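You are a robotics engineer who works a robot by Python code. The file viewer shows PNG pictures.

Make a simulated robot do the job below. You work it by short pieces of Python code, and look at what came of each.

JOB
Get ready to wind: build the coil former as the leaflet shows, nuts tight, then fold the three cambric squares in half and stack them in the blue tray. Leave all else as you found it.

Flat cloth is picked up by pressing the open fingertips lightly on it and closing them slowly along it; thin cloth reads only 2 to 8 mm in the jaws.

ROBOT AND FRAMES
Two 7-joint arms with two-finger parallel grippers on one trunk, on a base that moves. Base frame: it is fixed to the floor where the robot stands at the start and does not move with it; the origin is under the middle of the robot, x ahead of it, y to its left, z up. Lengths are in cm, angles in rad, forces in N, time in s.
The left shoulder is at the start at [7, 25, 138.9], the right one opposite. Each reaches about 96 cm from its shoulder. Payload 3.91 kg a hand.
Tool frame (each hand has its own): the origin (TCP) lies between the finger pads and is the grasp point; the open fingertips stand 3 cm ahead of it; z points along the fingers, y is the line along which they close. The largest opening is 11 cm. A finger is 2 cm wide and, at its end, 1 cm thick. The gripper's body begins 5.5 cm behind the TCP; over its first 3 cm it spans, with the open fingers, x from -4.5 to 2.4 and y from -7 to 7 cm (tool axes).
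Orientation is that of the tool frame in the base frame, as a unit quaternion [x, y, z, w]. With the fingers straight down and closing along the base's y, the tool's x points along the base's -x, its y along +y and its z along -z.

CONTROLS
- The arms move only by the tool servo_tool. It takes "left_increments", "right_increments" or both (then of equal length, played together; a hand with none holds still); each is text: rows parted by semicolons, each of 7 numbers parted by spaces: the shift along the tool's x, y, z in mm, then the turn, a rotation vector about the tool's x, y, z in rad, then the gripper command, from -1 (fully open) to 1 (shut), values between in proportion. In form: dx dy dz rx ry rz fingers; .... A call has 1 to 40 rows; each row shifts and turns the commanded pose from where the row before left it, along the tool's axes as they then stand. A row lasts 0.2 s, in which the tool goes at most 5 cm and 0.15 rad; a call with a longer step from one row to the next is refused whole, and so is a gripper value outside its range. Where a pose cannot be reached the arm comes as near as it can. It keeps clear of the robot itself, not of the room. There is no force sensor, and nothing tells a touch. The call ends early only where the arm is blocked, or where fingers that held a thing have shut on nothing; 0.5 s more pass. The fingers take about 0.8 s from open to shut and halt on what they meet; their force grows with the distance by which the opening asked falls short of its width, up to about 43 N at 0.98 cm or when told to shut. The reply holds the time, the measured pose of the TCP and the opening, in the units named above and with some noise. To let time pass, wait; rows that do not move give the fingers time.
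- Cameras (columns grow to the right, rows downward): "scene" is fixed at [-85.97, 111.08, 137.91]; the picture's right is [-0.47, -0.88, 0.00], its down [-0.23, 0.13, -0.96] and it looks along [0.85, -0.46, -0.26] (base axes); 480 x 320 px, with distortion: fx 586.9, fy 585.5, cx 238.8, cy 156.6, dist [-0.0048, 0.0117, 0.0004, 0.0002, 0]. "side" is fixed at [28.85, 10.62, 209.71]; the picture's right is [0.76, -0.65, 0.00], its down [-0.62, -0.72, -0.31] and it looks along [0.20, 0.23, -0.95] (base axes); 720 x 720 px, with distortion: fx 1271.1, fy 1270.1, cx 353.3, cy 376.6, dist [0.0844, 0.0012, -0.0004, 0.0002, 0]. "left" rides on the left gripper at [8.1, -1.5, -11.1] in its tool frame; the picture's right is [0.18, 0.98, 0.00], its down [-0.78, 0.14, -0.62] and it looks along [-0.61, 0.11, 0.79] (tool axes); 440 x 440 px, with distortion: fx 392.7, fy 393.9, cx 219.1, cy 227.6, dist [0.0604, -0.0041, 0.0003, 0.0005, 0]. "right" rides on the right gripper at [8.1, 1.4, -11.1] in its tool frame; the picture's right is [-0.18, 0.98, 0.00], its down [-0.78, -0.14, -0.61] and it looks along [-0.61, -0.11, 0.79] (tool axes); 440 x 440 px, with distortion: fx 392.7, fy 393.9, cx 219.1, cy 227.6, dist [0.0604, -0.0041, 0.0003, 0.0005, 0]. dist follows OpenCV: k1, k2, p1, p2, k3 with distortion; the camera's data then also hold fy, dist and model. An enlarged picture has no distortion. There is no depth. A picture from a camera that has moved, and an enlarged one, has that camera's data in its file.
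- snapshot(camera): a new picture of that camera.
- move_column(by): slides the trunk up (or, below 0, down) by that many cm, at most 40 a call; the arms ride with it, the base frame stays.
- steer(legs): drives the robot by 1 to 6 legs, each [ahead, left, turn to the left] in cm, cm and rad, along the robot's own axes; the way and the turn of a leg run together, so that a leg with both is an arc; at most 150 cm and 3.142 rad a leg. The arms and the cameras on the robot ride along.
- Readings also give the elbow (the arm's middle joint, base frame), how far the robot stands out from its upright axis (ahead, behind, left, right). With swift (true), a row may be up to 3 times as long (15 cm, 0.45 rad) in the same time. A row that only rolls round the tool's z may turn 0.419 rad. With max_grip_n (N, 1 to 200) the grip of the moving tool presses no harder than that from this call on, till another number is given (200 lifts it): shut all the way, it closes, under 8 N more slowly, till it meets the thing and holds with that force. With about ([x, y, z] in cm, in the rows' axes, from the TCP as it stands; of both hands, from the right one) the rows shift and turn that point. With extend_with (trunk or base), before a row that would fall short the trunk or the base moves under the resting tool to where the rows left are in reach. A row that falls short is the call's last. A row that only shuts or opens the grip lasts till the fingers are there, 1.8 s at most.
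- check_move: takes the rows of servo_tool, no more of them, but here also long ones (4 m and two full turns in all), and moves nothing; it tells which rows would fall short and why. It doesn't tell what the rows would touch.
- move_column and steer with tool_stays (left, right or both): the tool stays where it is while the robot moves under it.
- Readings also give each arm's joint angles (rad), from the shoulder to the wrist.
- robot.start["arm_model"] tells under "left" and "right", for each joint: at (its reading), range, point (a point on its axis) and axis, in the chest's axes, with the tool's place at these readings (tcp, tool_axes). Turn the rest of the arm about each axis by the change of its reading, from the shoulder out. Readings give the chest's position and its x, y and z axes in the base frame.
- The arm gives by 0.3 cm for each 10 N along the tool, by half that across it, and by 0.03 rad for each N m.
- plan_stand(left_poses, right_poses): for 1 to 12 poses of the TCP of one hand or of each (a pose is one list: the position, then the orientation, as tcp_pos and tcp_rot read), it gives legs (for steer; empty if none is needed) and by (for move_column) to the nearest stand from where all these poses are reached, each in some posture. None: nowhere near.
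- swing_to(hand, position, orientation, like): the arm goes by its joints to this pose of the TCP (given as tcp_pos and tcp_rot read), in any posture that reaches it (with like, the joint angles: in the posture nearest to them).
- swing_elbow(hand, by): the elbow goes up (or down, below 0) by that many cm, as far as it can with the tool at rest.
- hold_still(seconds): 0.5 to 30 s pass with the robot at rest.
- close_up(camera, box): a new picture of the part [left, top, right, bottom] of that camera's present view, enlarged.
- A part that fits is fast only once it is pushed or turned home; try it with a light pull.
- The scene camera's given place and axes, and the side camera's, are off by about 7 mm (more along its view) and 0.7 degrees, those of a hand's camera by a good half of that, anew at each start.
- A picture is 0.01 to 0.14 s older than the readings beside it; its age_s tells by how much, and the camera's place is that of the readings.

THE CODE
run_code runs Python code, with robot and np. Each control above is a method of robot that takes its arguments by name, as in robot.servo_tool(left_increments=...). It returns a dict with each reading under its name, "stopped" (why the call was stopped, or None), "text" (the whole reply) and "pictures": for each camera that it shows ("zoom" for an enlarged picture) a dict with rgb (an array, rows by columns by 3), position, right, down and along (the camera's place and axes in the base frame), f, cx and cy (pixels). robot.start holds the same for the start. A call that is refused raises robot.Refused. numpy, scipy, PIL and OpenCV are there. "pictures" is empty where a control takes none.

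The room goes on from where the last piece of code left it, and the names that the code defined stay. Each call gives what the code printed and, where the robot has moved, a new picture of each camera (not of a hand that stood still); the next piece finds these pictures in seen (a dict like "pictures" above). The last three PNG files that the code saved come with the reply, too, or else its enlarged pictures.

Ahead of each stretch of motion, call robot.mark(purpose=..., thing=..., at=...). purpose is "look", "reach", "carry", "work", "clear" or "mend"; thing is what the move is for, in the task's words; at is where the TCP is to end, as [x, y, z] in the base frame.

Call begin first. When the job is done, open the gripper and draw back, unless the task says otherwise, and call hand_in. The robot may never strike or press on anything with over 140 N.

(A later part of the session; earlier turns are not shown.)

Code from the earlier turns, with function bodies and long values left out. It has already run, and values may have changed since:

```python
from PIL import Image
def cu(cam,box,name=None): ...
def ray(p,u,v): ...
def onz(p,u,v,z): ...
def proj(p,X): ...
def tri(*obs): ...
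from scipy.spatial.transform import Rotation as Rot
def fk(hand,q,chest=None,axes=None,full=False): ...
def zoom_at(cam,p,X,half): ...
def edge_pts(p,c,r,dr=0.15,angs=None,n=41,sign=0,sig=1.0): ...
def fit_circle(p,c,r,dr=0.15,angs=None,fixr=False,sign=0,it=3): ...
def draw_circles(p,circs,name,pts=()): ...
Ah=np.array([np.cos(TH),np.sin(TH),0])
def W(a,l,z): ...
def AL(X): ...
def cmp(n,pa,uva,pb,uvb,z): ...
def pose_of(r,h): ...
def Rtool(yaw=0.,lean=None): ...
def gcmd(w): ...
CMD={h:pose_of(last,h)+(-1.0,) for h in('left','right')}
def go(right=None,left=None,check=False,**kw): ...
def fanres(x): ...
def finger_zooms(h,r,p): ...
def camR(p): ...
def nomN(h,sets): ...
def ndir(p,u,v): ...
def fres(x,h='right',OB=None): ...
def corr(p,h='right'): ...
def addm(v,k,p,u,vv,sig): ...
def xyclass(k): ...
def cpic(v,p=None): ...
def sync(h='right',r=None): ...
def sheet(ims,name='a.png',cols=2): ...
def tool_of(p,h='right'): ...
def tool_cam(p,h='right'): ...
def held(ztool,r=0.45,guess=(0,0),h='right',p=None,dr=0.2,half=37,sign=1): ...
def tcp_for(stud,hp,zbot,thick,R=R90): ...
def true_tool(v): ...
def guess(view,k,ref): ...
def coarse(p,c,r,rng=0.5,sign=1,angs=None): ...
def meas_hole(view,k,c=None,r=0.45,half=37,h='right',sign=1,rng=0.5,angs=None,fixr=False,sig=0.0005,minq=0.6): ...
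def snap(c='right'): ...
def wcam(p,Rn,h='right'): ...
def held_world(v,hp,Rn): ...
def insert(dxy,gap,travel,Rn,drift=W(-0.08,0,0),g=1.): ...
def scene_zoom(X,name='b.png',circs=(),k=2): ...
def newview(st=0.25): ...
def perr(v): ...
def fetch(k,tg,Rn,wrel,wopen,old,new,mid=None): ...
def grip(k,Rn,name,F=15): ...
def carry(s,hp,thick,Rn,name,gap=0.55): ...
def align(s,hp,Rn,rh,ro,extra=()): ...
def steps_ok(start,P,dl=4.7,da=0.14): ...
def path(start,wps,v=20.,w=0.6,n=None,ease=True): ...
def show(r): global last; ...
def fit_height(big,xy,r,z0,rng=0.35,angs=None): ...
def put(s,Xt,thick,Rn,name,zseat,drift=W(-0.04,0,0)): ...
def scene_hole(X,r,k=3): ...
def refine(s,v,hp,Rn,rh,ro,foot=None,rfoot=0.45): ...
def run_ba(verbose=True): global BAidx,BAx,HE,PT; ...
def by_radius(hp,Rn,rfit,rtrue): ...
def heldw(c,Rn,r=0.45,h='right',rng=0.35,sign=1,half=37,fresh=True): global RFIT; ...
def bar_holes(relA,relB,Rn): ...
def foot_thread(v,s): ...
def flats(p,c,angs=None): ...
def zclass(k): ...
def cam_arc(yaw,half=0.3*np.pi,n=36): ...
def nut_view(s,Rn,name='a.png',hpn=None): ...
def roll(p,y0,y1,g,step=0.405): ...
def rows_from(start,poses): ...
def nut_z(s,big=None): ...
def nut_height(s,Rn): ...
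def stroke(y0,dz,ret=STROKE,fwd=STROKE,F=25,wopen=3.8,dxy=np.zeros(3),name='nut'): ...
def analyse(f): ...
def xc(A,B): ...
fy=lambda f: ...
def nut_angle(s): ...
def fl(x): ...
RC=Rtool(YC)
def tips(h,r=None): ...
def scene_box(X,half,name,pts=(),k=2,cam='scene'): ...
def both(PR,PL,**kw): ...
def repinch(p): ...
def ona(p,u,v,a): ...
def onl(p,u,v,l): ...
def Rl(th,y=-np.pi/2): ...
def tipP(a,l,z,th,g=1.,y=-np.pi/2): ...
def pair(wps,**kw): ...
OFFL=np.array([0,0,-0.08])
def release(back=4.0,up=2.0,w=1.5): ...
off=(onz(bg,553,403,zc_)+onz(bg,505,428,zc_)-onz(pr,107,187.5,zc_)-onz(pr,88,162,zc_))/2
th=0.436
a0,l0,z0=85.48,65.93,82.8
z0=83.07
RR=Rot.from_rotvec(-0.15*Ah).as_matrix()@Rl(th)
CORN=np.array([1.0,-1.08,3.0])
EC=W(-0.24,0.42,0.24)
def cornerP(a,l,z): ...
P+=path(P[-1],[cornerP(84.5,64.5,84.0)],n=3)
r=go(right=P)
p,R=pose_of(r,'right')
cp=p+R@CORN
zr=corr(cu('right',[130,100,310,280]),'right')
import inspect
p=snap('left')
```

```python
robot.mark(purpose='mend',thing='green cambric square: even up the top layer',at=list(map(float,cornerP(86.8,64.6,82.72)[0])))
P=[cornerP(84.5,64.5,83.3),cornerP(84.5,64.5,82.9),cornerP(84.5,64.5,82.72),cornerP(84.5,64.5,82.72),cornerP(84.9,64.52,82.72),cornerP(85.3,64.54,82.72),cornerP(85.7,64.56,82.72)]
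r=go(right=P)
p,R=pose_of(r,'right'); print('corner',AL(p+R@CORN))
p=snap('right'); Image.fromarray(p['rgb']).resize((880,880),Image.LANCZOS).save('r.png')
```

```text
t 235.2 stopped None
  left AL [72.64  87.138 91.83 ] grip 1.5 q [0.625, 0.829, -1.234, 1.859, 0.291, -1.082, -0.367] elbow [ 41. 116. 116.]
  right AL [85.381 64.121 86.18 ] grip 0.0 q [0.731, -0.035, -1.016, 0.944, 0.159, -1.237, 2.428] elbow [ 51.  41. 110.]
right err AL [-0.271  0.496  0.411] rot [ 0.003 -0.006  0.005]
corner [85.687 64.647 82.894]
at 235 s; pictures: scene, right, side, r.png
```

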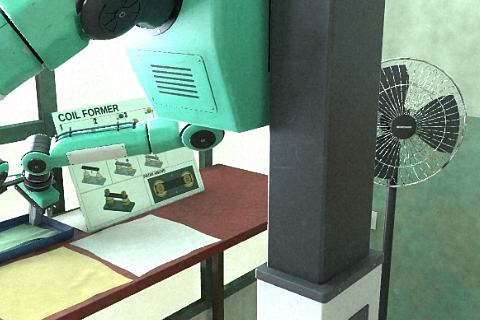

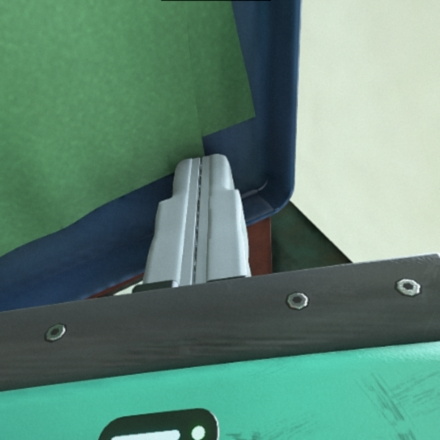

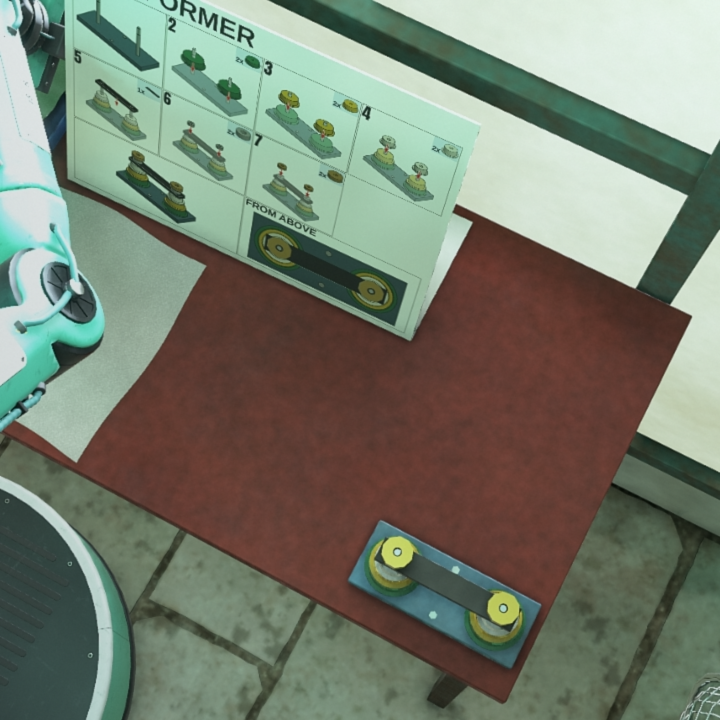

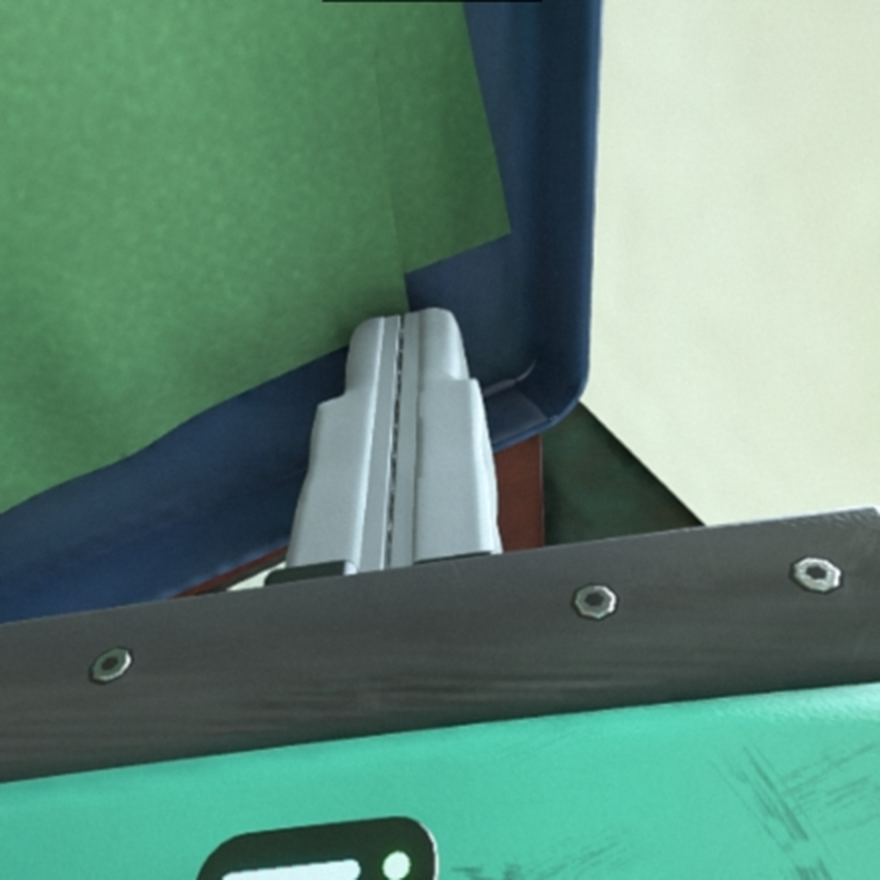

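```python
pc=corr(p,'right')
for nm,uv in (('bottom corner',(511/2-.25,233/2-.25)),('crossing',(405/2-.25,273/2-.25)),('top right edge',(349/2,348/2)),('top right edge2',(200/2,414/2)),('top right edge3',(1,510/2)),('top far edge',(378/2,60/2)),('bottom far',(465/2,3/2))):
    print(nm,AL(onz(pc,uv,82.75)))
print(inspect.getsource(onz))
```

```text
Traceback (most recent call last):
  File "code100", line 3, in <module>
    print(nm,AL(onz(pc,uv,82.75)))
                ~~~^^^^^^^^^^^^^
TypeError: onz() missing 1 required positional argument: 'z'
at 235 s; pictures: none, as the robot has not moved
```

```python
for nm,uv in (('bottom corner',(511/2-.25,233/2-.25)),('crossing',(405/2-.25,273/2-.25)),('top right edge',(349/2,348/2)),('top right edge2',(200/2,414/2)),('top right edge3',(1,510/2)),('top far edge',(378/2,60/2)),('bottom far',(465/2,3/2))):
    print(nm,AL(onz(pc,uv[0],uv[1],82.75)))
pl=snap('left'); Image.fromarray(pl['rgb']).resize((880,880),Image.LANCZOS).save('l.png')
```

```text
bottom corner [89.633 65.271 82.75 ]
crossing [87.083 65.266 82.75 ]
top right edge [85.553 63.984 82.75 ]
top right edge2 [82.173 63.789 82.75 ]
top right edge3 [78.084 63.347 82.75 ]
top far edge [87.22 69.35 82.75]
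bottom far [88.946 69.81  82.75 ]
at 235 s; pictures: l.png
```

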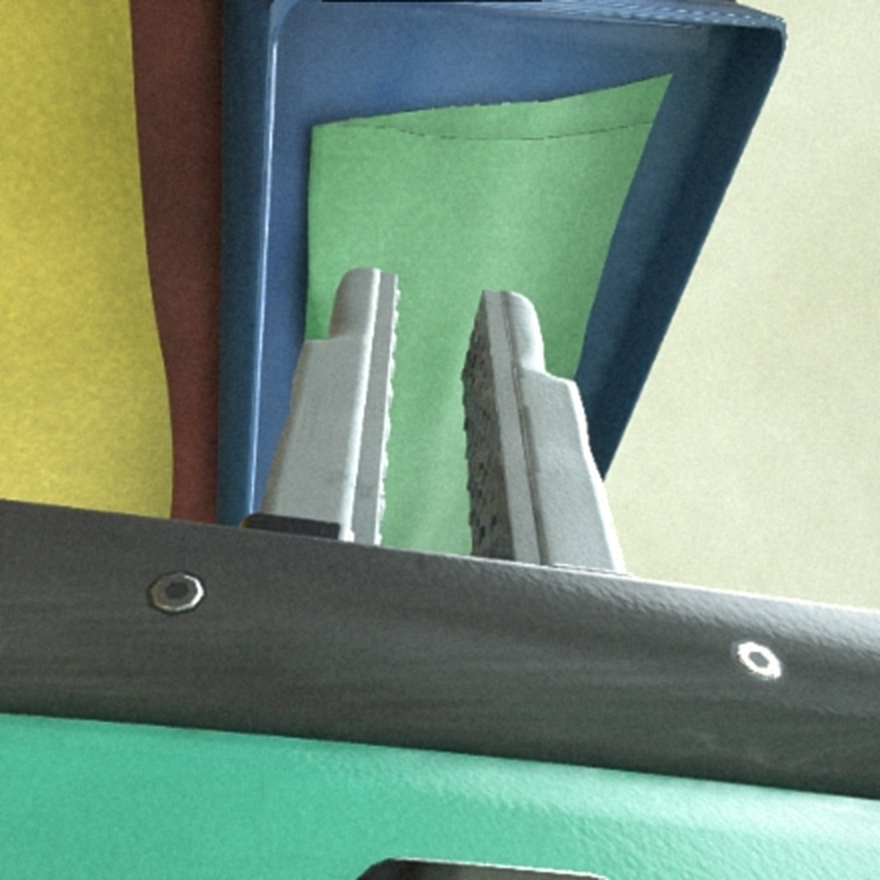

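```python
z=cu('right',[200,60,330,230],None)
Image.fromarray(np.clip(z['rgb'].astype(float)*1.8,0,255).astype(np.uint8)).resize((z['rgb'].shape[1]*2,z['rgb'].shape[0]*2),Image.LANCZOS).save('z.png')
print(z['rgb'].shape)
for nm,uv,zz in (('floor corner',(533/2,365/2),82.6),('floor far',(541/2,233/2),82.6),('rim outer',(593/2,233/2),84.7),('rim outer',(602/2,10/2),84.7),('rim inner',(570/2,233/2),84.7)):
    print(nm,AL(onz(pc,uv[0],uv[1],zz)))
print(AL(pc['position']))
```

```text
(440, 440, 3)
floor corner [90.191 61.263 82.6  ]
floor far [90.488 64.881 82.6  ]
rim outer [90.38  65.884 84.7  ]
rim outer [90.372 69.776 84.7  ]
rim inner [89.847 66.078 84.7  ]
[82.149 74.141 96.187]
at 235 s; pictures: z.png
```

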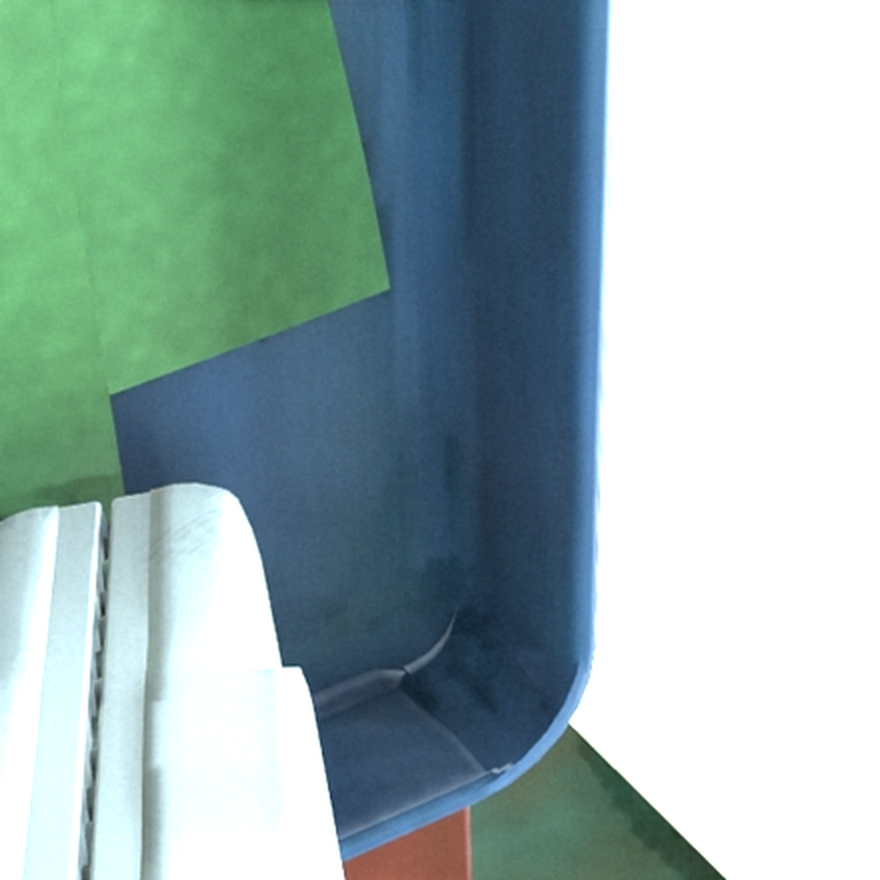

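```python
robot.mark(purpose='mend',thing='green cambric square: even up the top layer',at=list(map(float,cornerP(87.7,64.75,82.72)[0])))
P=[cornerP(a,64.56+(a-85.7)*0.1,82.74) for a in (86.1,86.5,86.9,87.3,87.7)]
r=go(right=P)
p,R=pose_of(r,'right'); print('corner',AL(p+R@CORN))
p=snap('right'); Image.fromarray(p['rgb']).resize((880,880),Image.LANCZOS).save('r.png')
pl=snap('left'); Image.fromarray(pl['rgb']).resize((880,880),Image.LANCZOS).save('l.png')
```

```text
t 236.6 stopped None
  left AL [72.64  87.138 91.84 ] grip 1.5 q [0.625, 0.831, -1.234, 1.861, 0.29, -1.082, -0.367] elbow [ 41. 117. 116.]
  right AL [87.419 64.379 86.2  ] grip 0.0 q [0.773, -0.079, -1.0, 0.833, 0.171, -1.187, 2.4] elbow [ 52.  43. 111.]
right err AL [-0.233  0.553  0.411] rot [ 0.004 -0.008  0.007]
corner [87.73  64.907 82.915]
at 237 s; pictures: scene, right, side, r.png, l.png
```

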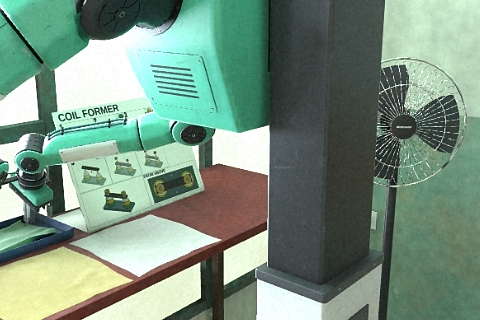

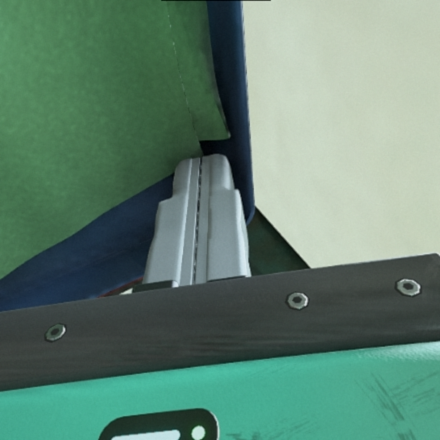

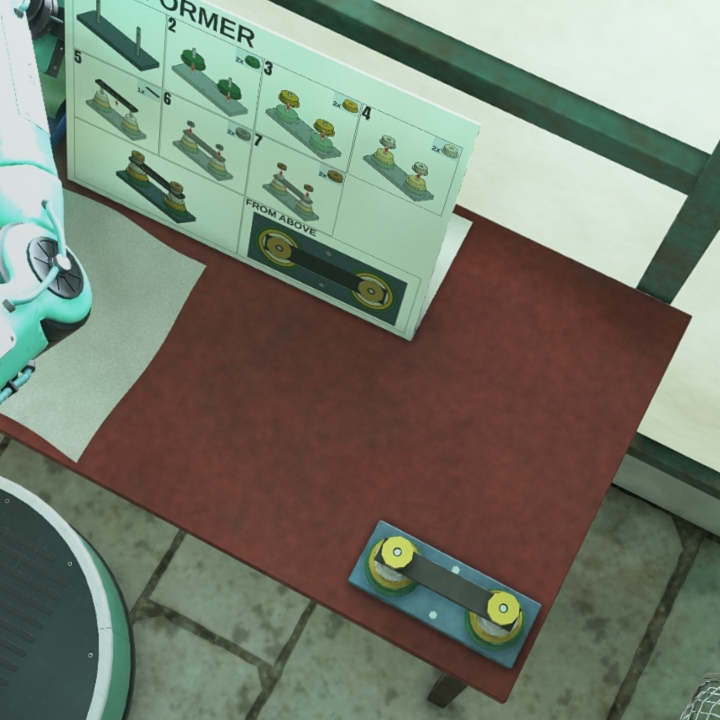

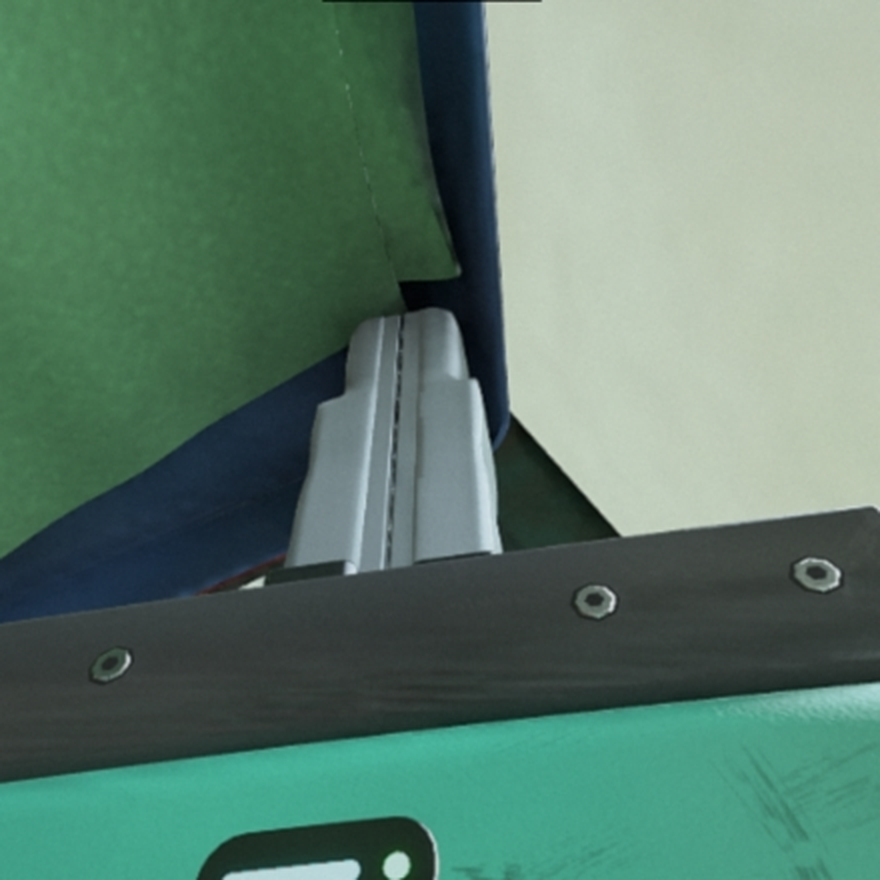

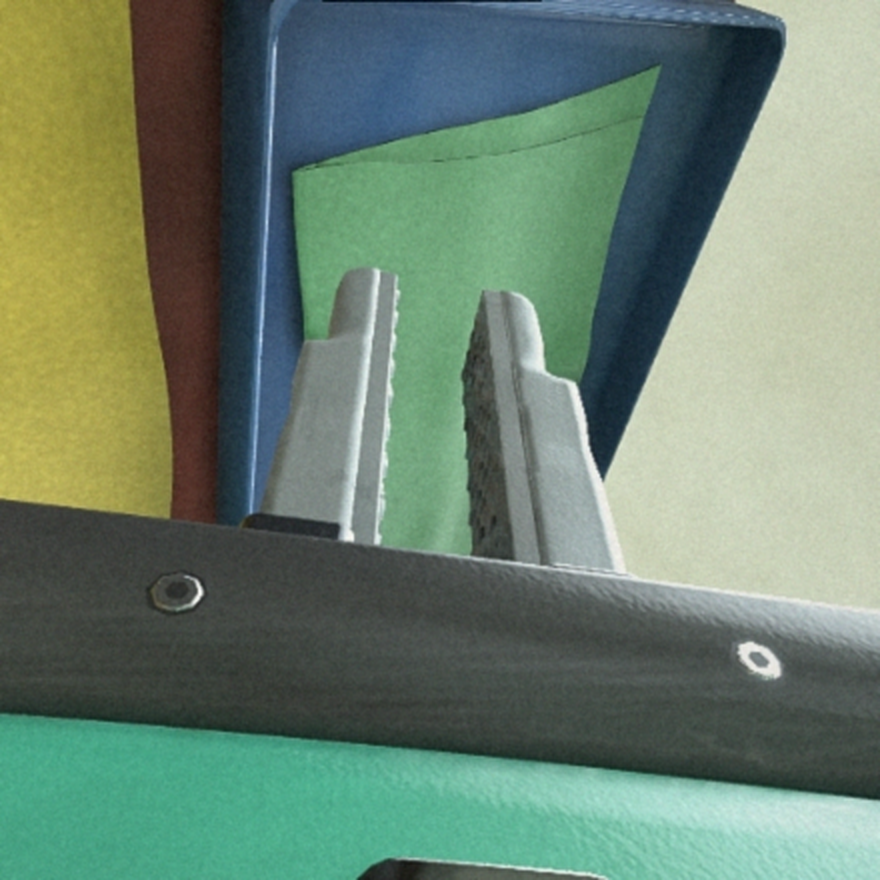

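```python
z=cu('right',[150,30,290,170],None)
Image.fromarray(np.clip(z['rgb'].astype(float)*2.0,0,255).astype(np.uint8)).resize((z['rgb'].shape[1]*2,z['rgb'].shape[0]*2),Image.LANCZOS).save('z.png')
b=scene_box(W(82,76,83),18,'sc.png')
pc=corr(p,'right')
for nm,uv,zz in (('bottom corner',(460/2,274/2),83.5),('crossing',(400/2,281/2),82.8),('top right edge',(349/2,348/2),82.75),('top far edge',(335/2,10/2),82.8)):
    print(nm,AL(onz(pc,uv[0],uv[1],zz)))
plc=corr(pl,'left')
for nm,uv,zz in (('bottom left corner',(660/2,66/2),82.75),('top left corner',(645/2,117/2),82.8),('fold left',(292/2,171/2),82.8)):
    print(nm,AL(onz(plc,uv[0],uv[1],zz)))
```

```text
bottom corner [90.066 65.499 83.5  ]
crossing [89.003 65.377 82.8  ]
top right edge [87.618 64.215 82.75 ]
top far edge [88.672 70.49  82.8  ]
bottom left corner [86.85 90.13 82.75]
top left corner [86.887 88.679 82.8  ]
fold left [74.586 87.553 82.8  ]
at 237 s; pictures: z.png, sc.png
```

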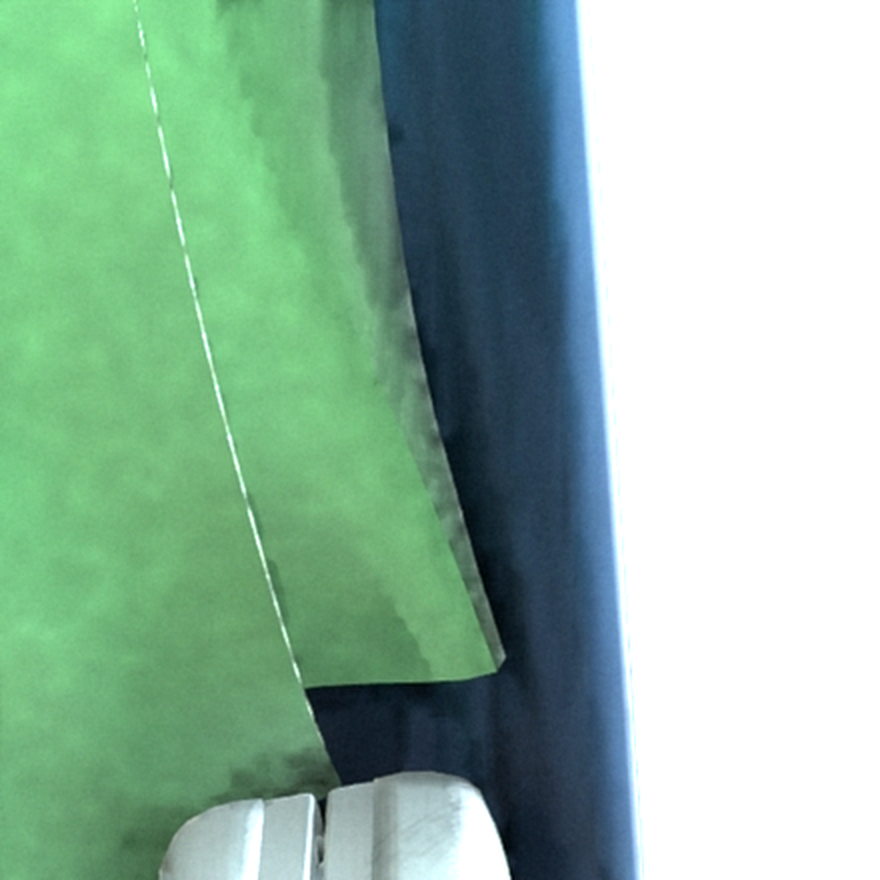

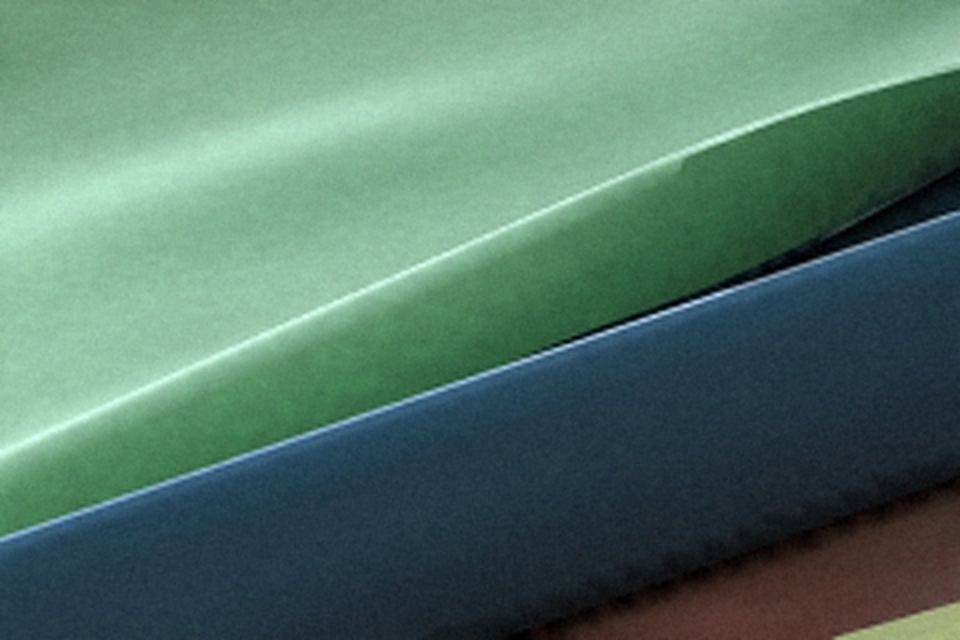

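```python
z=cu('scene',[0,190,105,260],None)
Image.fromarray(z['rgb']).resize((z['rgb'].shape[1]*2,z['rgb'].shape[0]*2),Image.LANCZOS).save('sc.png')
z2=cu('left',[100,20,400,320],None)
Image.fromarray(z2['rgb']).resize((880,880),Image.LANCZOS).save('z.png')
import os
print(sorted([(os.path.getmtime(f),f) for f in os.listdir('.') if f.endswith('.png')])[-12:])
```

```text
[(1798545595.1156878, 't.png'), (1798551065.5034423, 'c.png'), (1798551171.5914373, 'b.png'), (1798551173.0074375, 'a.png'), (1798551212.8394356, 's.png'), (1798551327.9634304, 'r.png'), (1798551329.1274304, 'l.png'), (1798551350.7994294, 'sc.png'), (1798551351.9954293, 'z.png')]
at 237 s; pictures: sc.png, z.png
```

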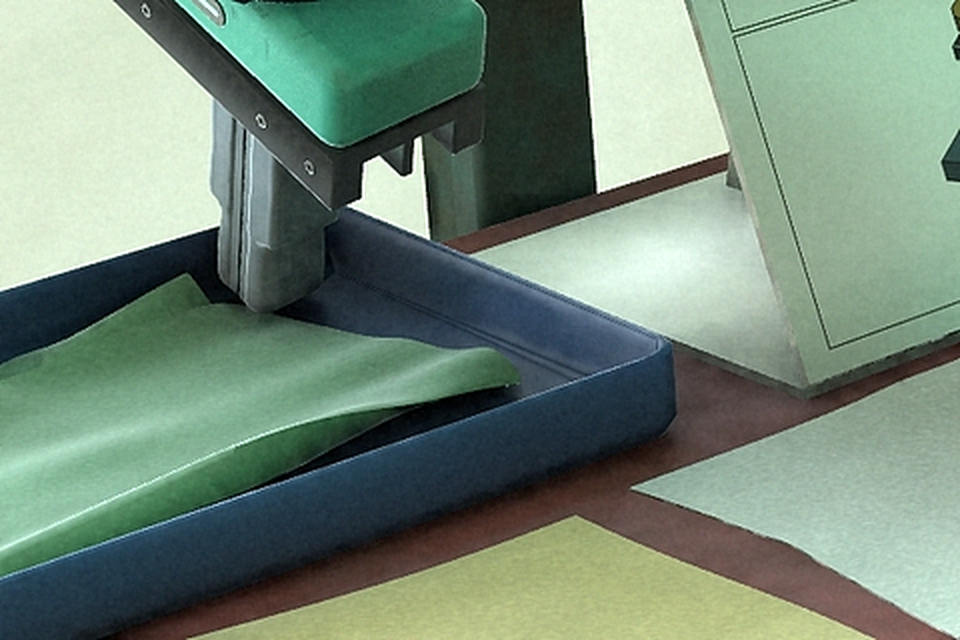

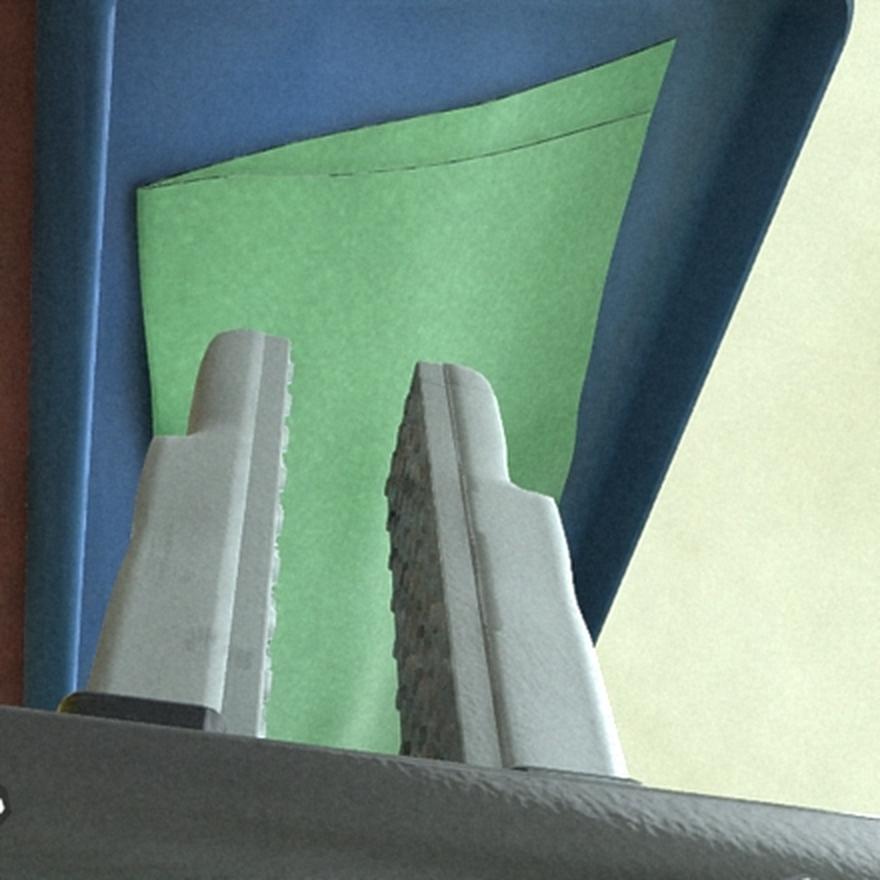

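```python
robot.mark(purpose='mend',thing='green cambric square: slide it back off the tray wall',at=list(map(float,cornerP(84.5,64.45,82.74)[0])))
P=[cornerP(a,64.45+(a-84.5)*0.09,82.74) for a in (87.3,86.8,86.2,85.6,85.0,84.5)]
r=go(right=P)
p,R=pose_of(r,'right'); print('corner',AL(p+R@CORN))
p=snap('right'); Image.fromarray(p['rgb']).resize((880,880),Image.LANCZOS).save('r.png')
pl=snap('left'); Image.fromarray(pl['rgb']).resize((880,880),Image.LANCZOS).save('l.png')
z=cu('scene',[0,190,105,260],None)
Image.fromarray(z['rgb']).resize((z['rgb'].shape[1]*2,z['rgb'].shape[0]*2),Image.LANCZOS).save('sc.png')
```

```text
t 238.0 stopped None
  left AL [72.645 87.125 91.84 ] grip 1.5 q [0.625, 0.831, -1.234, 1.861, 0.29, -1.082, -0.367] elbow [ 41. 117. 116.]
  right AL [84.279 63.945 86.18 ] grip 0.0 q [0.712, -0.012, -1.03, 1.004, 0.155, -1.262, 2.445] elbow [ 50.  40. 109.]
right err AL [-0.173  0.429  0.391] rot [ 0.004 -0.008  0.007]
corner [84.589 64.473 82.895]
at 238 s; pictures: scene, right, side, r.png, l.png, sc.png
```

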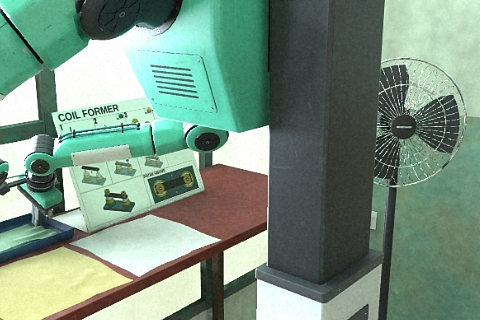

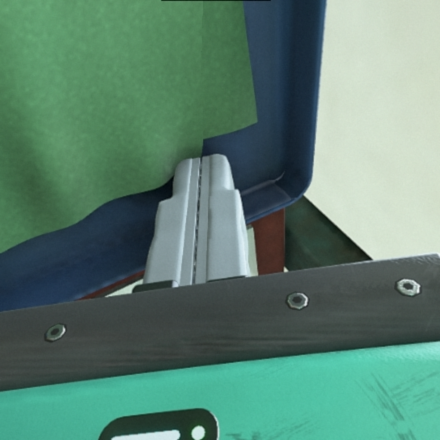

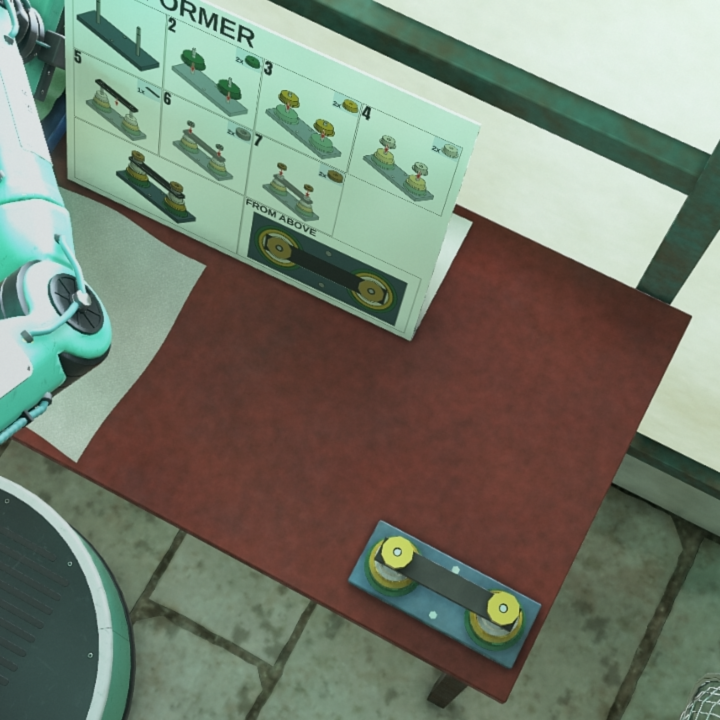

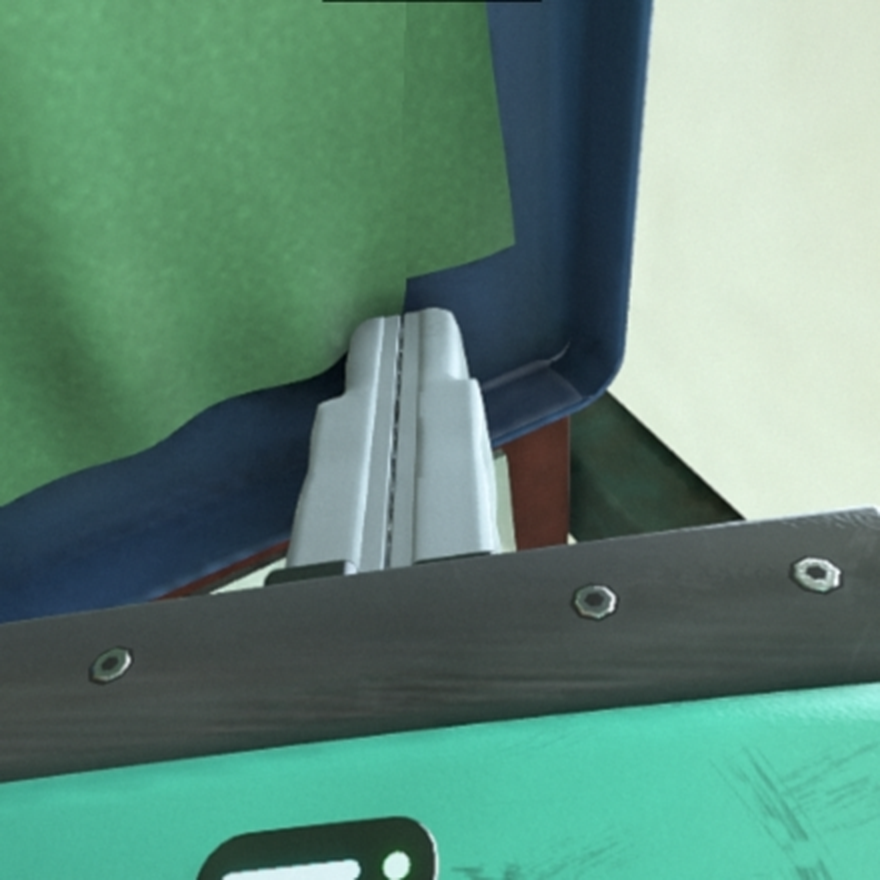

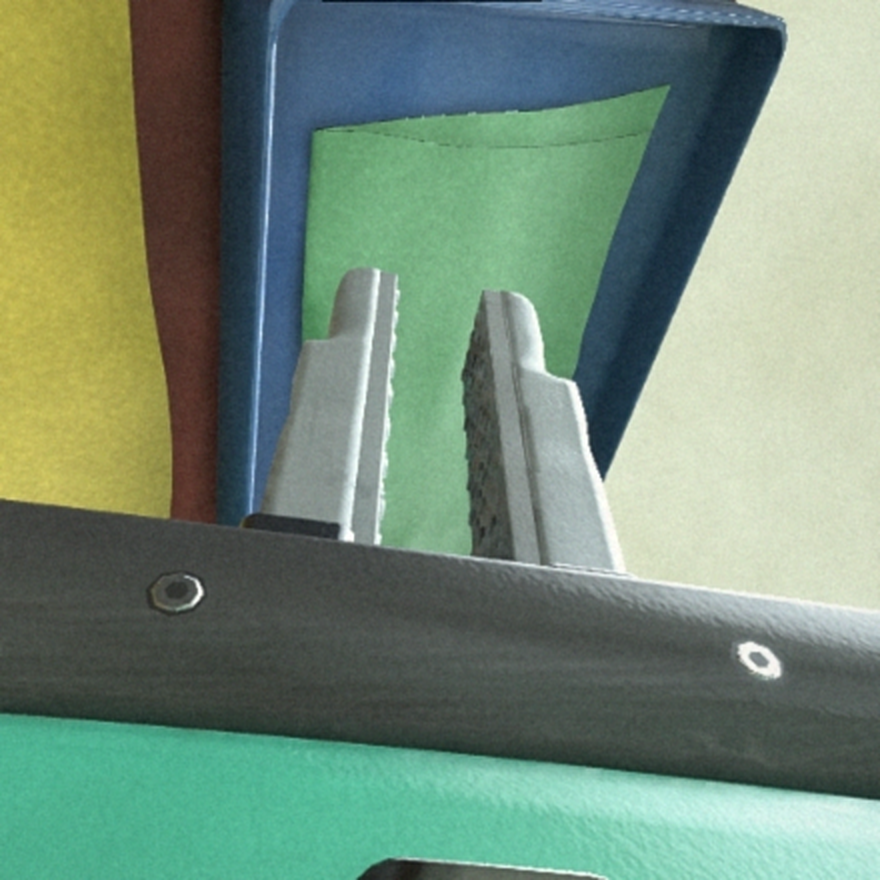

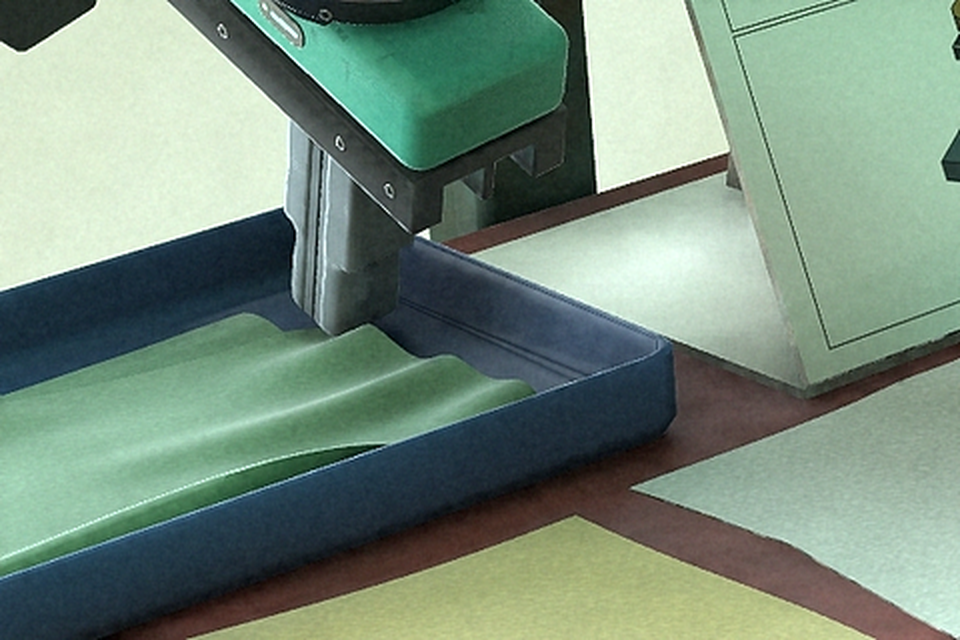

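```python
pc=corr(p,'right'); plc=corr(pl,'left')
for nm,uv,zz in (('bottom corner',(515/2,244/2),82.75),('crossing',(406/2,279/2),82.8),('top far edge',(405/2,10/2),82.8)):
    print(nm,AL(onz(pc,uv[0],uv[1],zz)))
for nm,uv,zz in (('bottom left corner',(670/2,85/2),82.75),('top left corner',(650/2,133/2),82.8),('fold left',(312/2,132/2),82.8),('fold',(303/2,260/2),83.0),('fold',(302/2,330/2),83.0)):
    print(nm,AL(onz(plc,uv[0],uv[1],zz)))
sc=cpic('scene',z)
for uv in ((0,558),(100,505),(200,465),(270,451),(340,445),(385,445)):
    print(uv,[AL(onz(sc,uv[0]/2,uv[1]/2,zz)).round(2) for zz in (83.7,84.1,84.5)])
print(OFFL,off)
```

```text
bottom corner [88.632 64.805 82.75 ]
crossing [85.975 64.985 82.8  ]
top far edge [86.701 69.822 82.8  ]
bottom left corner [87.623 89.597 82.75 ]
top left corner [87.394 88.178 82.8  ]
fold left [75.054 88.454 82.8  ]
fold [74.965 85.29  83.   ]
fold [75.11  83.167 83.   ]
(0, 558) [array([76.75, 78.17, 83.7 ]), array([75.88, 78.6 , 84.1 ]), array([75.02, 79.03, 84.5 ])]
(100, 505) [array([77.79, 74.99, 83.7 ]), array([76.91, 75.44, 84.1 ]), array([76.04, 75.89, 84.5 ])]
(200, 465) [array([78.13, 72.1 , 83.7 ]), array([77.26, 72.57, 84.1 ]), array([76.38, 73.05, 84.5 ])]
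(270, 451) [array([77.58, 70.5 , 83.7 ]), array([76.71, 70.98, 84.1 ]), array([75.84, 71.47, 84.5 ])]
(340, 445) [array([76.56, 69.16, 83.7 ]), array([75.7 , 69.66, 84.1 ]), array([74.84, 70.16, 84.5 ])]
(385, 445) [array([75.69, 68.44, 83.7 ]), array([74.83, 68.94, 84.1 ]), array([73.98, 69.44, 84.5 ])]
[ 0.    0.   -0.08] [ 0.347 -0.33   0.   ]
at 238 s; pictures: none, as the robot has not moved
```

```python
T=tipP(75.5,67,93.5,0.25,gcmd(1.5))
robot.mark(purpose='clear',thing='green cambric square',at=list(map(float,T[0])))
P=path(CMD['right'],[cornerP(84.4,64.5,85.0),(W(82.0,65.2,91.0),Rl(0.4),1.),T],v=14)
print(len(P))
r=go(right=P)
p=snap('right'); Image.fromarray(p['rgb']).resize((880,880),Image.LANCZOS).save('r.png')
z=cu('scene',[0,190,105,260],None)
Image.fromarray(z['rgb']).resize((z['rgb'].shape[1]*2,z['rgb'].shape[0]*2),Image.LANCZOS).save('sc.png')
```

```text
8
t 240.0 stopped None
  left AL [72.653 87.144 91.83 ] grip 1.5 q [0.625, 0.831, -1.234, 1.859, 0.29, -1.08, -0.367] elbow [ 41. 116. 116.]
  right AL [74.445 67.387 96.66 ] grip 1.36 q [0.632, 0.042, -0.929, 1.489, 0.33, -1.674, 2.487] elbow [ 48.  38. 107.]
right err AL [-0.313  0.387  0.253] rot [ 0.004 -0.003  0.005]
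at 240 s; pictures: scene, right, side, r.png, sc.png
```

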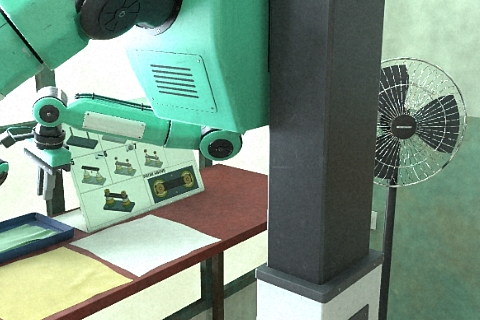

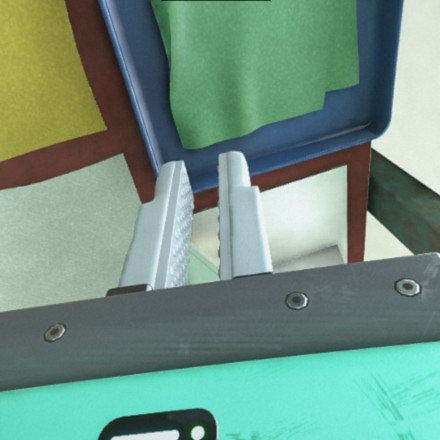

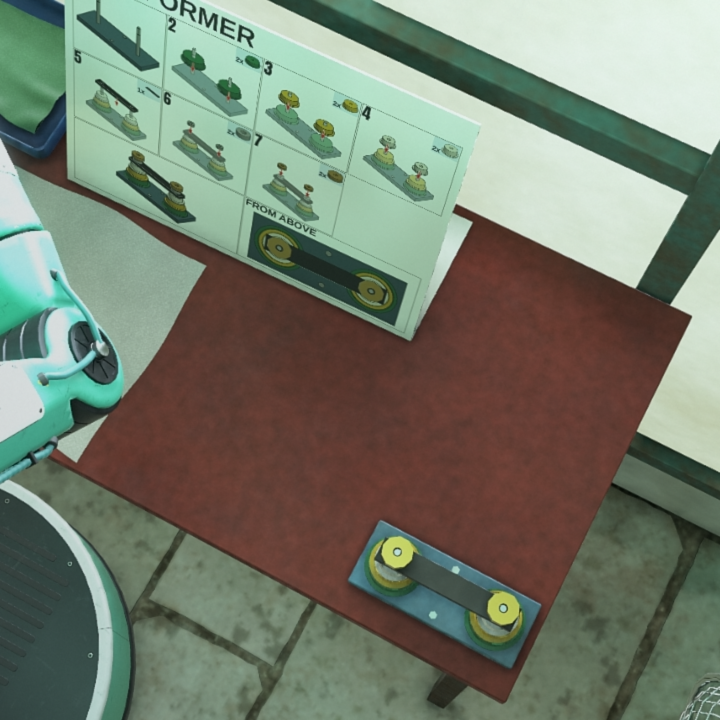

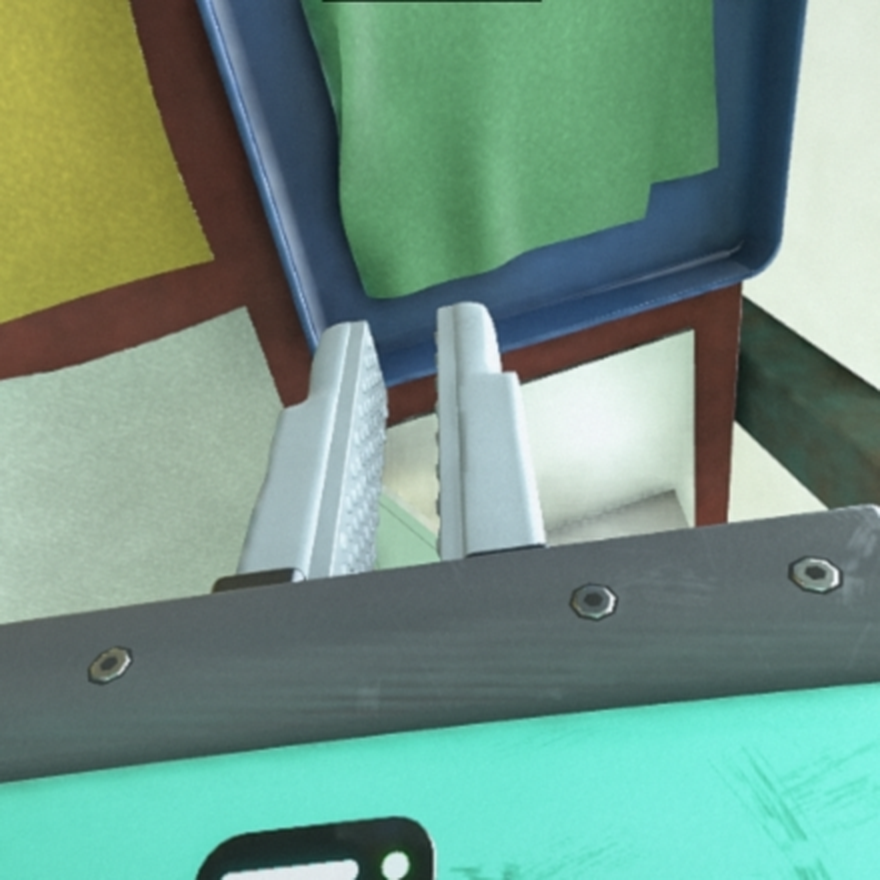

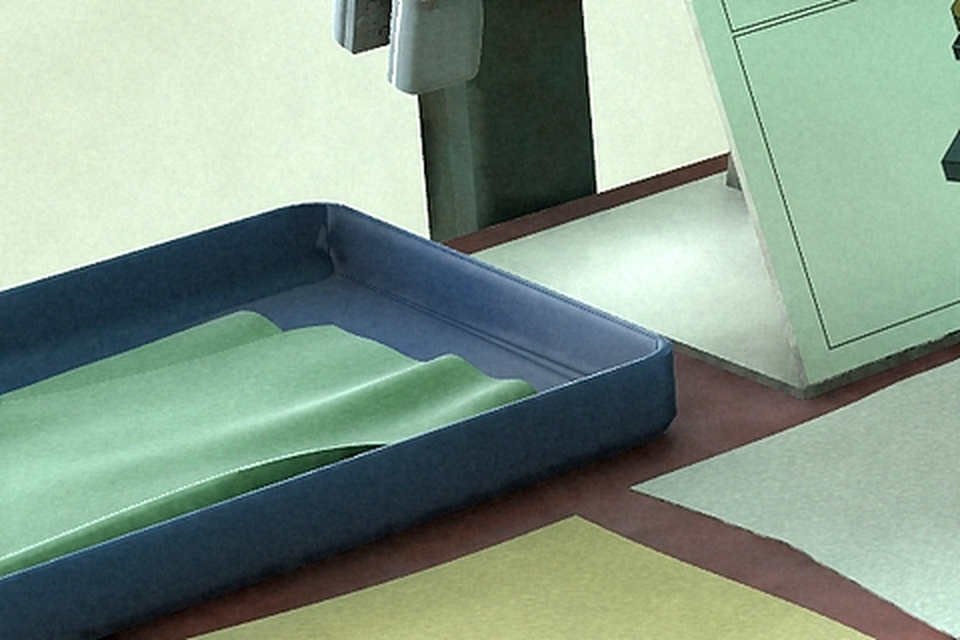

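```python
pc=corr(p,'right'); sc=cpic('scene',z)
z3=cu('right',[110,0,260,150],None); zc3=corr(z3,'right')
Image.fromarray(z3['rgb']).resize((880,880),Image.LANCZOS).save('z.png')
# ridge as seen by the scene camera
U=np.array([(0,558),(50,530),(100,505),(150,483),(200,465),(270,451),(340,445),(385,445)])/2
for uv in ((338,2),(341,50),(340,100),(338,140),(338,190),(345,235),(362,290)):
    o,d=ray(pc,uv[0]/2,uv[1]/2); best=None
    for zz in np.arange(82.7,85,0.02):
        X=o+d*(zz-o[2])/d[2]; q=np.array(proj(sc,X+W(0.2,-0.44,0)-W(0,0,0))).ravel()[:2]
        e=abs(q[1]-np.interp(q[0],U[:,0],U[:,1]))
        if best is None or e<best[0]: best=(e,AL(X),q*2)
    print(uv,best)
for uv in ((302,2),(315,50),(328,100)): print('line9',AL(onz(pc,uv[0]/2,uv[1]/2,82.75)))
for nm,uv in (('top corner',(646,218)),('bottom corner',(718,167)),('fold right',(366,295))): print(nm,AL(onz(pc,uv[0]/2,uv[1]/2,82.8)))
```

```text
(338, 2) (np.float64(0.16241389055181799), array([76.511, 72.846, 84.28 ]), array([217.315, 461.862]))
(341, 50) (np.float64(0.04363576598487384), array([76.314, 71.746, 84.22 ]), array([262.16 , 452.481]))
(340, 100) (np.float64(0.05657757948347353), array([75.989, 70.51 , 84.04 ]), array([314.639, 447.287]))
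(338, 140) (np.float64(0.13139282702954347), array([75.679, 69.438, 83.84 ]), array([360.489, 444.737]))
(338, 190) (np.float64(0.027338467615862783), array([75.345, 67.913, 83.42 ]), array([422.952, 445.055]))
(345, 235) (np.float64(0.04632030752631522), array([75.241, 66.299, 82.92 ]), array([482.636, 444.907]))
(362, 290) (np.float64(9.160834925557111), array([75.353, 64.183, 82.7  ]), array([552.311, 426.678]))
line9 [75.719 72.857 82.75 ]
line9 [75.752 71.657 82.75 ]
line9 [75.773 70.311 82.75 ]
top corner [85.996 63.909 82.8  ]
bottom corner [88.738 65.006 82.8  ]
fold right [75.438 64.009 82.8  ]
at 240 s; pictures: z.png
```

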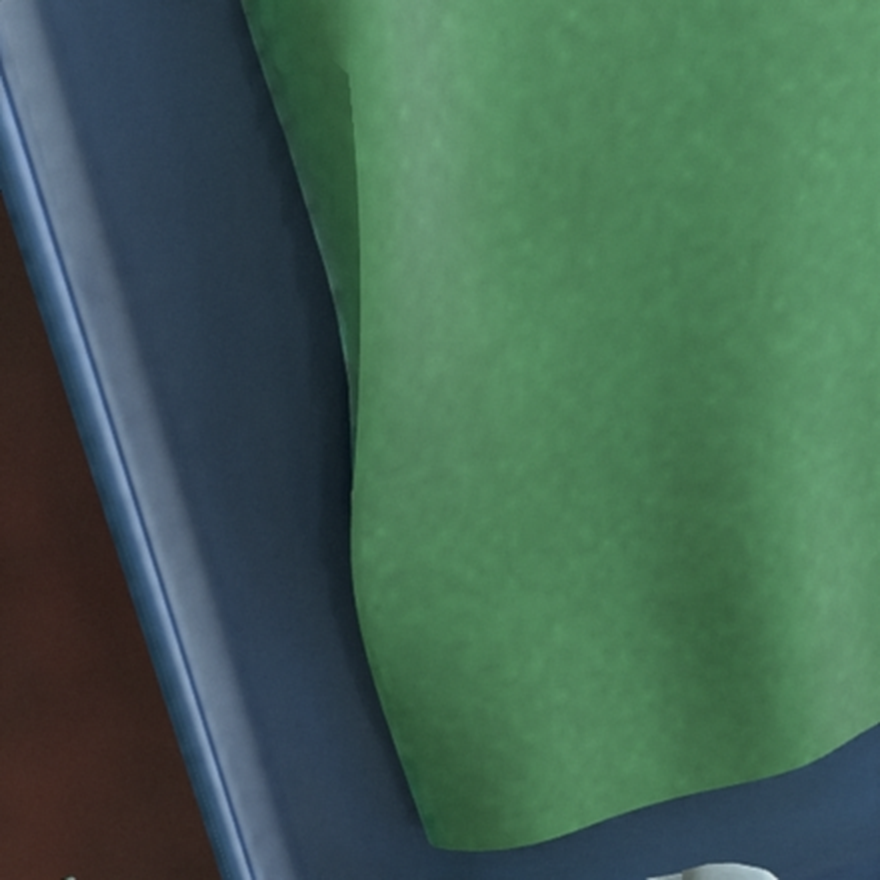

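```python
TR=(W(58.6,42.5,98.5),RC,gcmd(3.4))
TL=tipP(76.2,71.7,85.2,0.0,1.)
PR=path(CMD['right'],[(W(63,62,98),Rl(0.1),gcmd(2.3)),TR],v=22)
PL=[CMD['left']]*3+path(CMD['left'],[tipP(75.8,77,88.0,0.2,1.),TL],v=14)
print(len(PR),len(PL))
n=max(len(PR),len(PL)); PR=PR+[PR[-1]]*(n-len(PR)); PL=PL+[PL[-1]]*(n-len(PL))
for a_,b_ in zip(PR,PL): print(AL(a_[0]).round(1),AL(b_[0]).round(1))
go(right=PR,left=PL,check=True);
```

```text
11 11
[73.8 66.9 96.5] [72.8 86.8 91.9]
[71.1 66.3 96.9] [72.8 86.8 91.9]
[67.2 64.9 97.4] [72.8 86.8 91.9]
[64.1 63.1 97.9] [73.  86.  91.9]
[62.4 61.  98.1] [73.6 83.9 91.8]
[61.1 58.3 98.2] [74.2 81.3 91.6]
[60.  54.9 98.3] [74.8 78.9 91.3]
[59.2 50.9 98.4] [75.3 76.5 90.8]
[58.7 46.6 98.5] [75.8 74.2 89.8]
[58.6 43.5 98.5] [76.1 72.3 88.6]
[58.6 42.5 98.5] [76.2 71.7 88.2]
every row is in reach
at 240 s; pictures: scene, side
```

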